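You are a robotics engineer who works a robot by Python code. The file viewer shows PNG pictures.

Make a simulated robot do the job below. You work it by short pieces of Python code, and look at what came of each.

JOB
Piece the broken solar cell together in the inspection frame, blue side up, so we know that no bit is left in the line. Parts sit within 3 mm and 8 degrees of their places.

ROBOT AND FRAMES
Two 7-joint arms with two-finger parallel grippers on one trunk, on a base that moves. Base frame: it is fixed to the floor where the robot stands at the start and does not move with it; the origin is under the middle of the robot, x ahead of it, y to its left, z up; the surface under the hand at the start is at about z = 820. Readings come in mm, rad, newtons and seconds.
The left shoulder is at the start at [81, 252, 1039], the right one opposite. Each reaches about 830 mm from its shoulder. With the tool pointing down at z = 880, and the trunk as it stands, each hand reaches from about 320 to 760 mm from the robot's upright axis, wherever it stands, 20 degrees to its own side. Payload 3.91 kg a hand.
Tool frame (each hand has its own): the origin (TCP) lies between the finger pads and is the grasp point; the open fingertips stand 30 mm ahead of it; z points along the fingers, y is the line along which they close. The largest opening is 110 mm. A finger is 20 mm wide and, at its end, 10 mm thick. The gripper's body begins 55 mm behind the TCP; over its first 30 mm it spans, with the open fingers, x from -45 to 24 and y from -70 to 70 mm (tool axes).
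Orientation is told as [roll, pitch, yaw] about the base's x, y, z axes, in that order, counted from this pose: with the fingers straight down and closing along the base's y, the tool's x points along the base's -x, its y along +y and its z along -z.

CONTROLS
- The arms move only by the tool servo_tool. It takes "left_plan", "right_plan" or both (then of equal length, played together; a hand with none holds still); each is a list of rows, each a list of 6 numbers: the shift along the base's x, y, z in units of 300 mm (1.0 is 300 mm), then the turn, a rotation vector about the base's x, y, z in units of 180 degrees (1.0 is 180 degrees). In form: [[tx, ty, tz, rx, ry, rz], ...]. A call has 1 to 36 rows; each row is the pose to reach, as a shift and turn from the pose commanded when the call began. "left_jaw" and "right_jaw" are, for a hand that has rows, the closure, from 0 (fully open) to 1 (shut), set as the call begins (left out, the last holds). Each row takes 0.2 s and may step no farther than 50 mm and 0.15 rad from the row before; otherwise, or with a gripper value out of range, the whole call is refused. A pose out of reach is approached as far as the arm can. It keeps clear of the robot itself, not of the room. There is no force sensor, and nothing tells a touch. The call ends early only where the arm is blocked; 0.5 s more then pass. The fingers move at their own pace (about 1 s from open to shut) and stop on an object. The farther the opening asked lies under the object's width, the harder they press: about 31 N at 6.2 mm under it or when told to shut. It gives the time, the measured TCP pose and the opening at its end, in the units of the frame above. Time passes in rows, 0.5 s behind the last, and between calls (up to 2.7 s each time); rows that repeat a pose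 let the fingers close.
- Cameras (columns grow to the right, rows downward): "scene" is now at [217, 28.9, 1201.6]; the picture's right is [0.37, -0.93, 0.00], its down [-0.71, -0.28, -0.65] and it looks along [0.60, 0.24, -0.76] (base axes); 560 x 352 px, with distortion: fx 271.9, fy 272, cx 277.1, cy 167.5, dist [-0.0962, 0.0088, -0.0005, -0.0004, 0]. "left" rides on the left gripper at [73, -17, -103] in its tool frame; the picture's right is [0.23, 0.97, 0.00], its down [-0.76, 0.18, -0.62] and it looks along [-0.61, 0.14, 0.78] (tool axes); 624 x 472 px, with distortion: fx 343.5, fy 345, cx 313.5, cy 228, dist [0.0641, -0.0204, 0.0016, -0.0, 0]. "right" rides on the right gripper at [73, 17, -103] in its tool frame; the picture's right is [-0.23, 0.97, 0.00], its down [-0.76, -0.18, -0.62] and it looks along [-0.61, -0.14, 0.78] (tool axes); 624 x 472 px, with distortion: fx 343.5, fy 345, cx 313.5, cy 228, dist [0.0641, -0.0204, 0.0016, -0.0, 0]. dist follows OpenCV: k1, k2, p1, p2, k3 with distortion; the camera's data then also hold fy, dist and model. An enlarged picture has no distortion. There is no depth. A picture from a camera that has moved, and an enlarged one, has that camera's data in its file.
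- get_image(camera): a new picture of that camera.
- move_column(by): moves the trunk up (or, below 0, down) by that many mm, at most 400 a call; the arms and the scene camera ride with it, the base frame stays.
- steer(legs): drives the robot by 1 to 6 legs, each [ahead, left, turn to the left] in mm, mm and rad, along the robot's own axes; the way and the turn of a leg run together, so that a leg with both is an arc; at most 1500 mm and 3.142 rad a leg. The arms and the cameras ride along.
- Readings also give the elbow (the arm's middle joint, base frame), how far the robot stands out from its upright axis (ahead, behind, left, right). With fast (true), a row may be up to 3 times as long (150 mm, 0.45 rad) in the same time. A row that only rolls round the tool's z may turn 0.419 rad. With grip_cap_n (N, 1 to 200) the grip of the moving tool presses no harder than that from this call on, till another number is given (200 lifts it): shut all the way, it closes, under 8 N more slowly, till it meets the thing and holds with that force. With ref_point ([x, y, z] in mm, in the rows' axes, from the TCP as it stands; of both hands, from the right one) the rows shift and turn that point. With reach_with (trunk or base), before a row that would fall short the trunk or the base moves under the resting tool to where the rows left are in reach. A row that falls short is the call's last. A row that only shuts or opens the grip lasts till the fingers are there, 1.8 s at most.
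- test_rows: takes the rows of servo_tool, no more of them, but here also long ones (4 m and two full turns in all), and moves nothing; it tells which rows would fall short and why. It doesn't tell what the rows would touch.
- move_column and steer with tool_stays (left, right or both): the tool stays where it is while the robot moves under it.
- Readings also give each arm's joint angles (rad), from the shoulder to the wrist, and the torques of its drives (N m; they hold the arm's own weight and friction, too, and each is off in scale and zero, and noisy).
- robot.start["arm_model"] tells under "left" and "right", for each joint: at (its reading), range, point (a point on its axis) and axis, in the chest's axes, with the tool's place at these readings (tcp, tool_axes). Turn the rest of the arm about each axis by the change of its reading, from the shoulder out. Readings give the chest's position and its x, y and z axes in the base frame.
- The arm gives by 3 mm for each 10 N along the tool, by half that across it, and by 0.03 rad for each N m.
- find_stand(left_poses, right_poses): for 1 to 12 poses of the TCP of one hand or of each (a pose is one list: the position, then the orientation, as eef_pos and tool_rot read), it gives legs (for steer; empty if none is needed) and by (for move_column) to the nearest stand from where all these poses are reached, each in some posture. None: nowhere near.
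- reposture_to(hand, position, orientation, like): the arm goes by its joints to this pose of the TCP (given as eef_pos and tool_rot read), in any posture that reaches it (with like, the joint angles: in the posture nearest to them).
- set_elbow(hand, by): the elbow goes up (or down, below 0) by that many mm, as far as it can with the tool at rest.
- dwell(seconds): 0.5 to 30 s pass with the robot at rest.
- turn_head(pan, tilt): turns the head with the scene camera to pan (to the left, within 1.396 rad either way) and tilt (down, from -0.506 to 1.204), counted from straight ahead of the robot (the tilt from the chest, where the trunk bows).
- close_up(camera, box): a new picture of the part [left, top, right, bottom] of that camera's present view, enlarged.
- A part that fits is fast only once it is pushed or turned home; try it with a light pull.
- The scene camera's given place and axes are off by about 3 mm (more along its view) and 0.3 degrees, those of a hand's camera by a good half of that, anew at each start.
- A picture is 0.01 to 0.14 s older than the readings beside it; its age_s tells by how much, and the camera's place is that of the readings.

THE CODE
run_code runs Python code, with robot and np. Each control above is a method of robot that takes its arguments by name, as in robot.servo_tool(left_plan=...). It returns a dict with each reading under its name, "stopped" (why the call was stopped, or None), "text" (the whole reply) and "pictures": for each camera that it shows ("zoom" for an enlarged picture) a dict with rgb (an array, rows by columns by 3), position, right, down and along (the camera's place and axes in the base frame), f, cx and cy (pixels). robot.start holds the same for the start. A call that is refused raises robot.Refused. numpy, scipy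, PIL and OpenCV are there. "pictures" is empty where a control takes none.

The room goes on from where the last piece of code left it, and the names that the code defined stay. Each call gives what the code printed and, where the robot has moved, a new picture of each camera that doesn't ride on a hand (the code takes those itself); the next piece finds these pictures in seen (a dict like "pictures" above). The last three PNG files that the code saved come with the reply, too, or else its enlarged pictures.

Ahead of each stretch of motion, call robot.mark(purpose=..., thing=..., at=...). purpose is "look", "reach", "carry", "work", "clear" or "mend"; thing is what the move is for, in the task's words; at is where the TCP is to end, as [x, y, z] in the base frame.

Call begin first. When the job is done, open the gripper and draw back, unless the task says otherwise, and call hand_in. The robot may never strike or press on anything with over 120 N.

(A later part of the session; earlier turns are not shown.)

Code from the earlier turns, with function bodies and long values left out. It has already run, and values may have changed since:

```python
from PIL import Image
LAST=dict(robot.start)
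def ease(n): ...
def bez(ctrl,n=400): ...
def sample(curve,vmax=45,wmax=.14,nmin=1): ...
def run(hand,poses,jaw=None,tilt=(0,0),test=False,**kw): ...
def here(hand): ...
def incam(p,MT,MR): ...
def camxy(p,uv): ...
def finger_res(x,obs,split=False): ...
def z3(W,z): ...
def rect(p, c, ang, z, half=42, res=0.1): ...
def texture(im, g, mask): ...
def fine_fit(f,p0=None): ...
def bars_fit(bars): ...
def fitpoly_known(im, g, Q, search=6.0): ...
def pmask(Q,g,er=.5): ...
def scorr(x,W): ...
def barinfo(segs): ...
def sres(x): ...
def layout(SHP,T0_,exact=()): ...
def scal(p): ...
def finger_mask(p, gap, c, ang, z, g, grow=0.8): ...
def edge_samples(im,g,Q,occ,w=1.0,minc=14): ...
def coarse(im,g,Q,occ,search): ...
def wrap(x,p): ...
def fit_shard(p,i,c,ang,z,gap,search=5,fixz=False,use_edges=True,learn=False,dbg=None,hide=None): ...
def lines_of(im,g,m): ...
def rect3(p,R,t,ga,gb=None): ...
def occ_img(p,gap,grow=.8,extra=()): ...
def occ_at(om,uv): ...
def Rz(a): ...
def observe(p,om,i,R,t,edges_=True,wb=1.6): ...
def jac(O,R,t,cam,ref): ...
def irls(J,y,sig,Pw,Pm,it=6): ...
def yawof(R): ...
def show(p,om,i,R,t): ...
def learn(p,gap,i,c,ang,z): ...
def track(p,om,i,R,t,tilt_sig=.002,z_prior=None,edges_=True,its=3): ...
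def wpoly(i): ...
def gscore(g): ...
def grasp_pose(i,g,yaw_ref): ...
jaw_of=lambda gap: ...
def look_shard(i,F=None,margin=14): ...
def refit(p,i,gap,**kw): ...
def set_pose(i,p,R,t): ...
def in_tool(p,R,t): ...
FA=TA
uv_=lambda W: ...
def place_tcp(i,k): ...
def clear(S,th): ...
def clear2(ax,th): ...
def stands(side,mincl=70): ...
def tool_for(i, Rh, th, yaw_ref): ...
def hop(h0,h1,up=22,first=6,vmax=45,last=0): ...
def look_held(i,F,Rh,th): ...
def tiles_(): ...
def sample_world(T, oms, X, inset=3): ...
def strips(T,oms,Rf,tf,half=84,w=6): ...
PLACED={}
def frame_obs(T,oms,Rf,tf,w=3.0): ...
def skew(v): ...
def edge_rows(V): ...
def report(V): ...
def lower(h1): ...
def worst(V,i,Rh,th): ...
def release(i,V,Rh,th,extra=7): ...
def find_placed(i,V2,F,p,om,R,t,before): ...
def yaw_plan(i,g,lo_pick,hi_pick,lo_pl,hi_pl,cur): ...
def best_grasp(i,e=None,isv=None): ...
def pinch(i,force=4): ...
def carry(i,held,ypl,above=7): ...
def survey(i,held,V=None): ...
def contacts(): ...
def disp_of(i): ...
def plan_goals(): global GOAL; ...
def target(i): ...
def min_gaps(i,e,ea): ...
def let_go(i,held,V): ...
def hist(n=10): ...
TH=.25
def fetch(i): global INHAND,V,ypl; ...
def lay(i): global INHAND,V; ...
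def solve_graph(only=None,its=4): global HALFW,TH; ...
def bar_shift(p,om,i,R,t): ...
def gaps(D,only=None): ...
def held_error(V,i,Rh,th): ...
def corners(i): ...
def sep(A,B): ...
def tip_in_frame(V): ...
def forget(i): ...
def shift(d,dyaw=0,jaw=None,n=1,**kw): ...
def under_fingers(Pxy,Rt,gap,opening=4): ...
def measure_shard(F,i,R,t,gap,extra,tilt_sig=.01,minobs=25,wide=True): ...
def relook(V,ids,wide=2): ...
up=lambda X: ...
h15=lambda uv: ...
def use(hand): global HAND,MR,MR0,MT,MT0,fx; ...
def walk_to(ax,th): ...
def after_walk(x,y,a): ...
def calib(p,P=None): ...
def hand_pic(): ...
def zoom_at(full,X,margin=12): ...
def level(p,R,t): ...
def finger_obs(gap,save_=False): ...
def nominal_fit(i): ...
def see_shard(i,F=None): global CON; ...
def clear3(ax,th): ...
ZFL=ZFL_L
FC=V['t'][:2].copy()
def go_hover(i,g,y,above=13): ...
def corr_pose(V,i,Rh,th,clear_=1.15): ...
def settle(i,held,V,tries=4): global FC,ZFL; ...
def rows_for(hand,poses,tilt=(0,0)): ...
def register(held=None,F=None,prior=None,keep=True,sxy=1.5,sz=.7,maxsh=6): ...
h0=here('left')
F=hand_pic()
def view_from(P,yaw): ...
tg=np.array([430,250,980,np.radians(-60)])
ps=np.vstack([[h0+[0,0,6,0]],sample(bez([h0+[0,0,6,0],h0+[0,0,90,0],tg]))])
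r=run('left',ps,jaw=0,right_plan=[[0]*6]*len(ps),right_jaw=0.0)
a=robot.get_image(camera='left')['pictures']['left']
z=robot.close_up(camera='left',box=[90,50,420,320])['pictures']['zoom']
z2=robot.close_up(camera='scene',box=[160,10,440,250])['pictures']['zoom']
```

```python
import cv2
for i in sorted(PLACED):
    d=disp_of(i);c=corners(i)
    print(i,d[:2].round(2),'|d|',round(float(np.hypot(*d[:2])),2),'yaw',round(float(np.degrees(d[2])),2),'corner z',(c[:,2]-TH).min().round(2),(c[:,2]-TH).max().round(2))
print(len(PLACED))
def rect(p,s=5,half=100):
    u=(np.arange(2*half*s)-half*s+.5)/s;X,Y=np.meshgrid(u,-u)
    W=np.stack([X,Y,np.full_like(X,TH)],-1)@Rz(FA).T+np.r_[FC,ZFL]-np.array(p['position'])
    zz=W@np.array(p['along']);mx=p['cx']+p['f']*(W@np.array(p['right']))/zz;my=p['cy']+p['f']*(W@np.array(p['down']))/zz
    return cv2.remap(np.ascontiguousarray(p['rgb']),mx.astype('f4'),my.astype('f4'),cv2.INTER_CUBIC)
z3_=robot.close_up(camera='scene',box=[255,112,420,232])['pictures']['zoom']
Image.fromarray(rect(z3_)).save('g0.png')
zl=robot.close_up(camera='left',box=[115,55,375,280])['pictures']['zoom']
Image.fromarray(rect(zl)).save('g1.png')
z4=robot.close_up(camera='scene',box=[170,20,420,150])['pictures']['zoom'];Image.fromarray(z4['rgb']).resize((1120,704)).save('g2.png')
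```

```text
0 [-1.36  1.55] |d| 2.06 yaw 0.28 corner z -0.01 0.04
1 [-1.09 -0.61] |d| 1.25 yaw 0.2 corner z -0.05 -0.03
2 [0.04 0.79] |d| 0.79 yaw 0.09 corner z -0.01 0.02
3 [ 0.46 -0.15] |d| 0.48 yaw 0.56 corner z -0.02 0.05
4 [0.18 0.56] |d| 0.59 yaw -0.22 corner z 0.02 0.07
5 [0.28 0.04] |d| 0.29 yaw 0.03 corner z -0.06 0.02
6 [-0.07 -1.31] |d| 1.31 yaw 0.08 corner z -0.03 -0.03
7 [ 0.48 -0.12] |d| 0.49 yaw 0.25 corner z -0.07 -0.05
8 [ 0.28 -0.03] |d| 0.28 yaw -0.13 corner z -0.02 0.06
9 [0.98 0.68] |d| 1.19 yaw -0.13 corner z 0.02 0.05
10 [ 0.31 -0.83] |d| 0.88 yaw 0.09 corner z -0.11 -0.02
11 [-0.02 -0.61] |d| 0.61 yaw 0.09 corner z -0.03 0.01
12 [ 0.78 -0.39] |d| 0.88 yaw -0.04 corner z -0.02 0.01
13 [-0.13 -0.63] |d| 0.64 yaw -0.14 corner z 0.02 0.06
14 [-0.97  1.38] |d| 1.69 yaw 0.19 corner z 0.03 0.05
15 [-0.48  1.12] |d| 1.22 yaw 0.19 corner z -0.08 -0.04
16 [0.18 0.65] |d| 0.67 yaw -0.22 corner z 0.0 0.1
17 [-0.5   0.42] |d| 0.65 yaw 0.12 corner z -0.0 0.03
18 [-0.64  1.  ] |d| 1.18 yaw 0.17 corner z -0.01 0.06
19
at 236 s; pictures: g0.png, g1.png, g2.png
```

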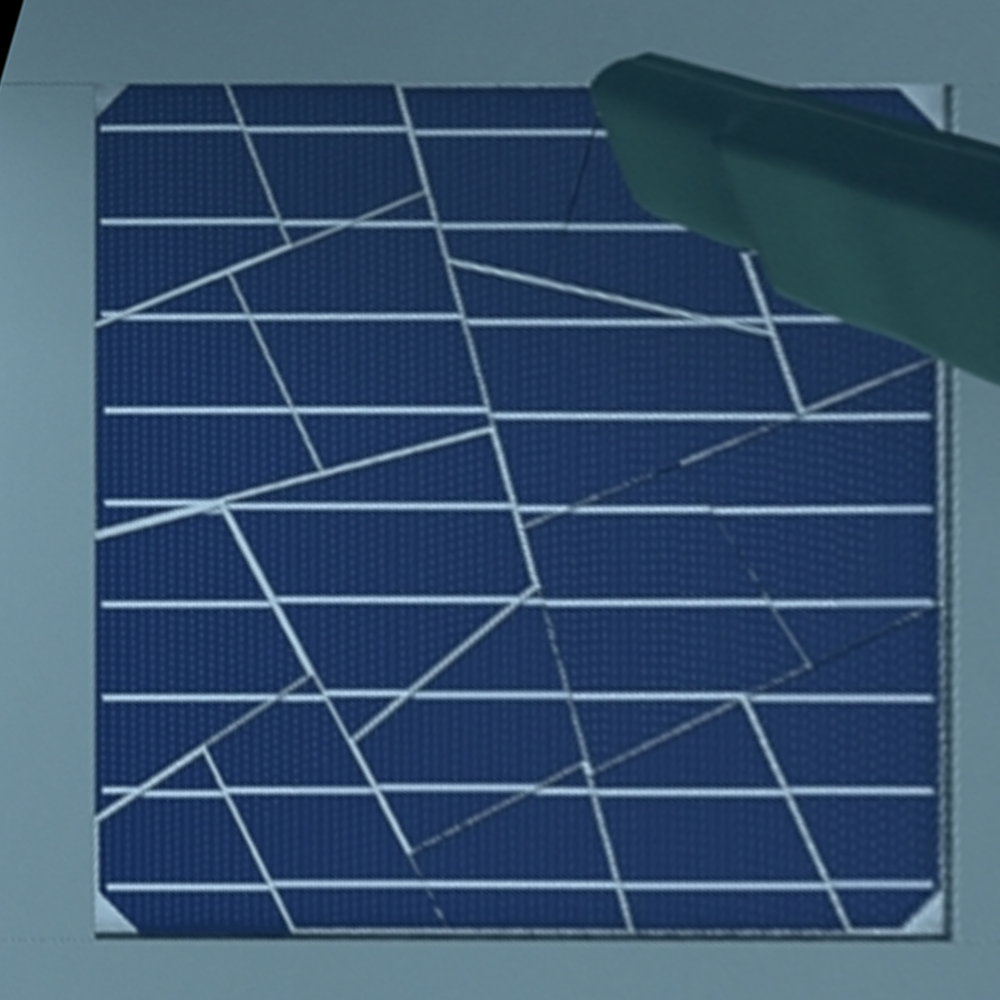

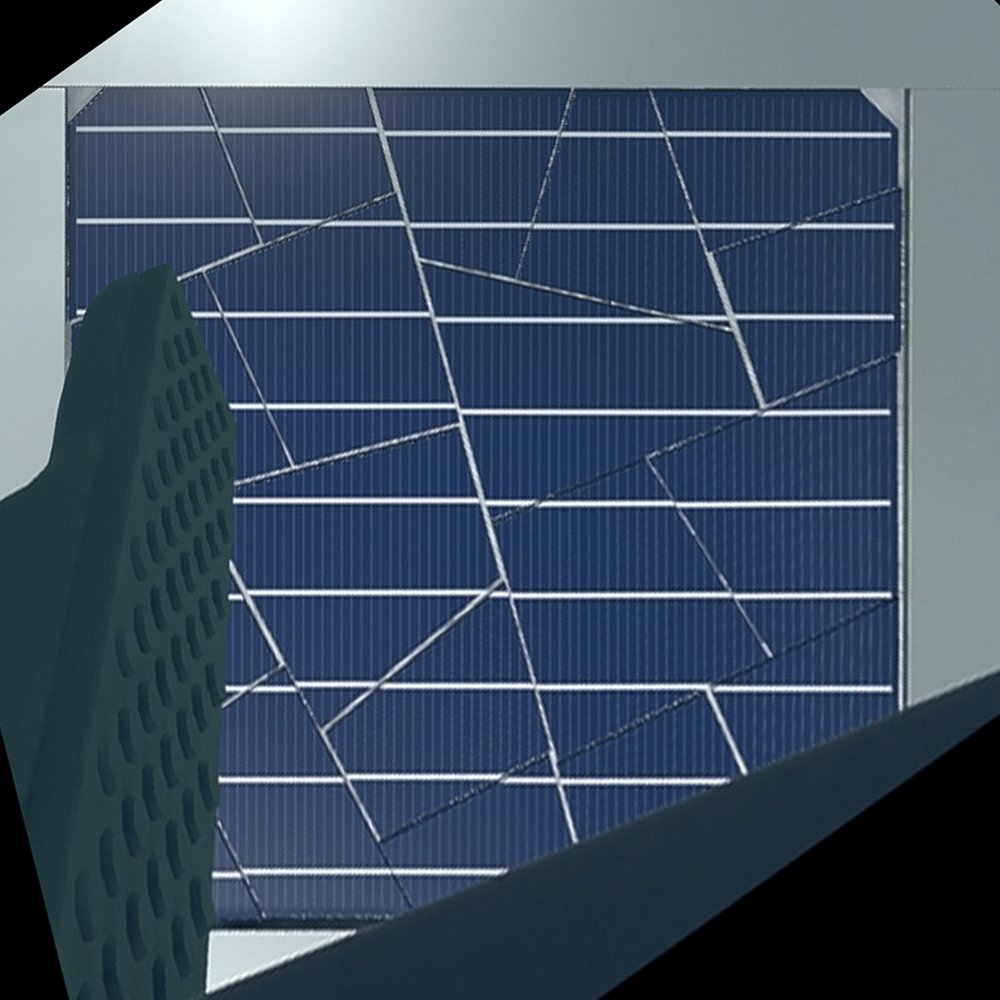

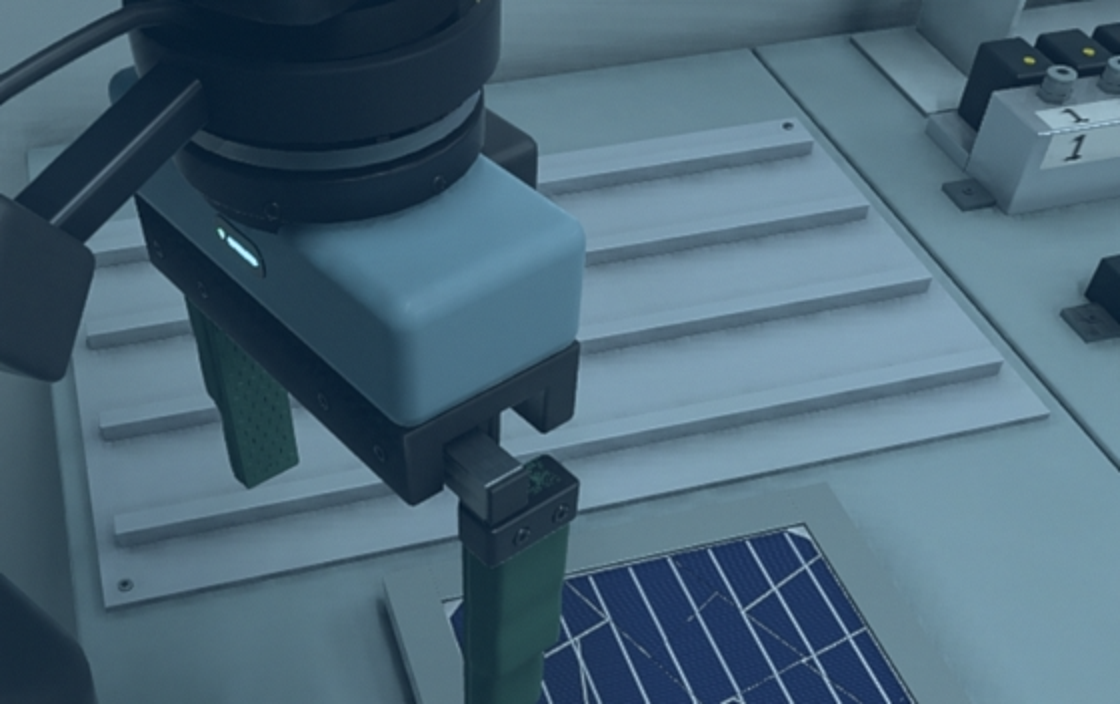

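Request:
hand_in()

```text
Handed in.
```

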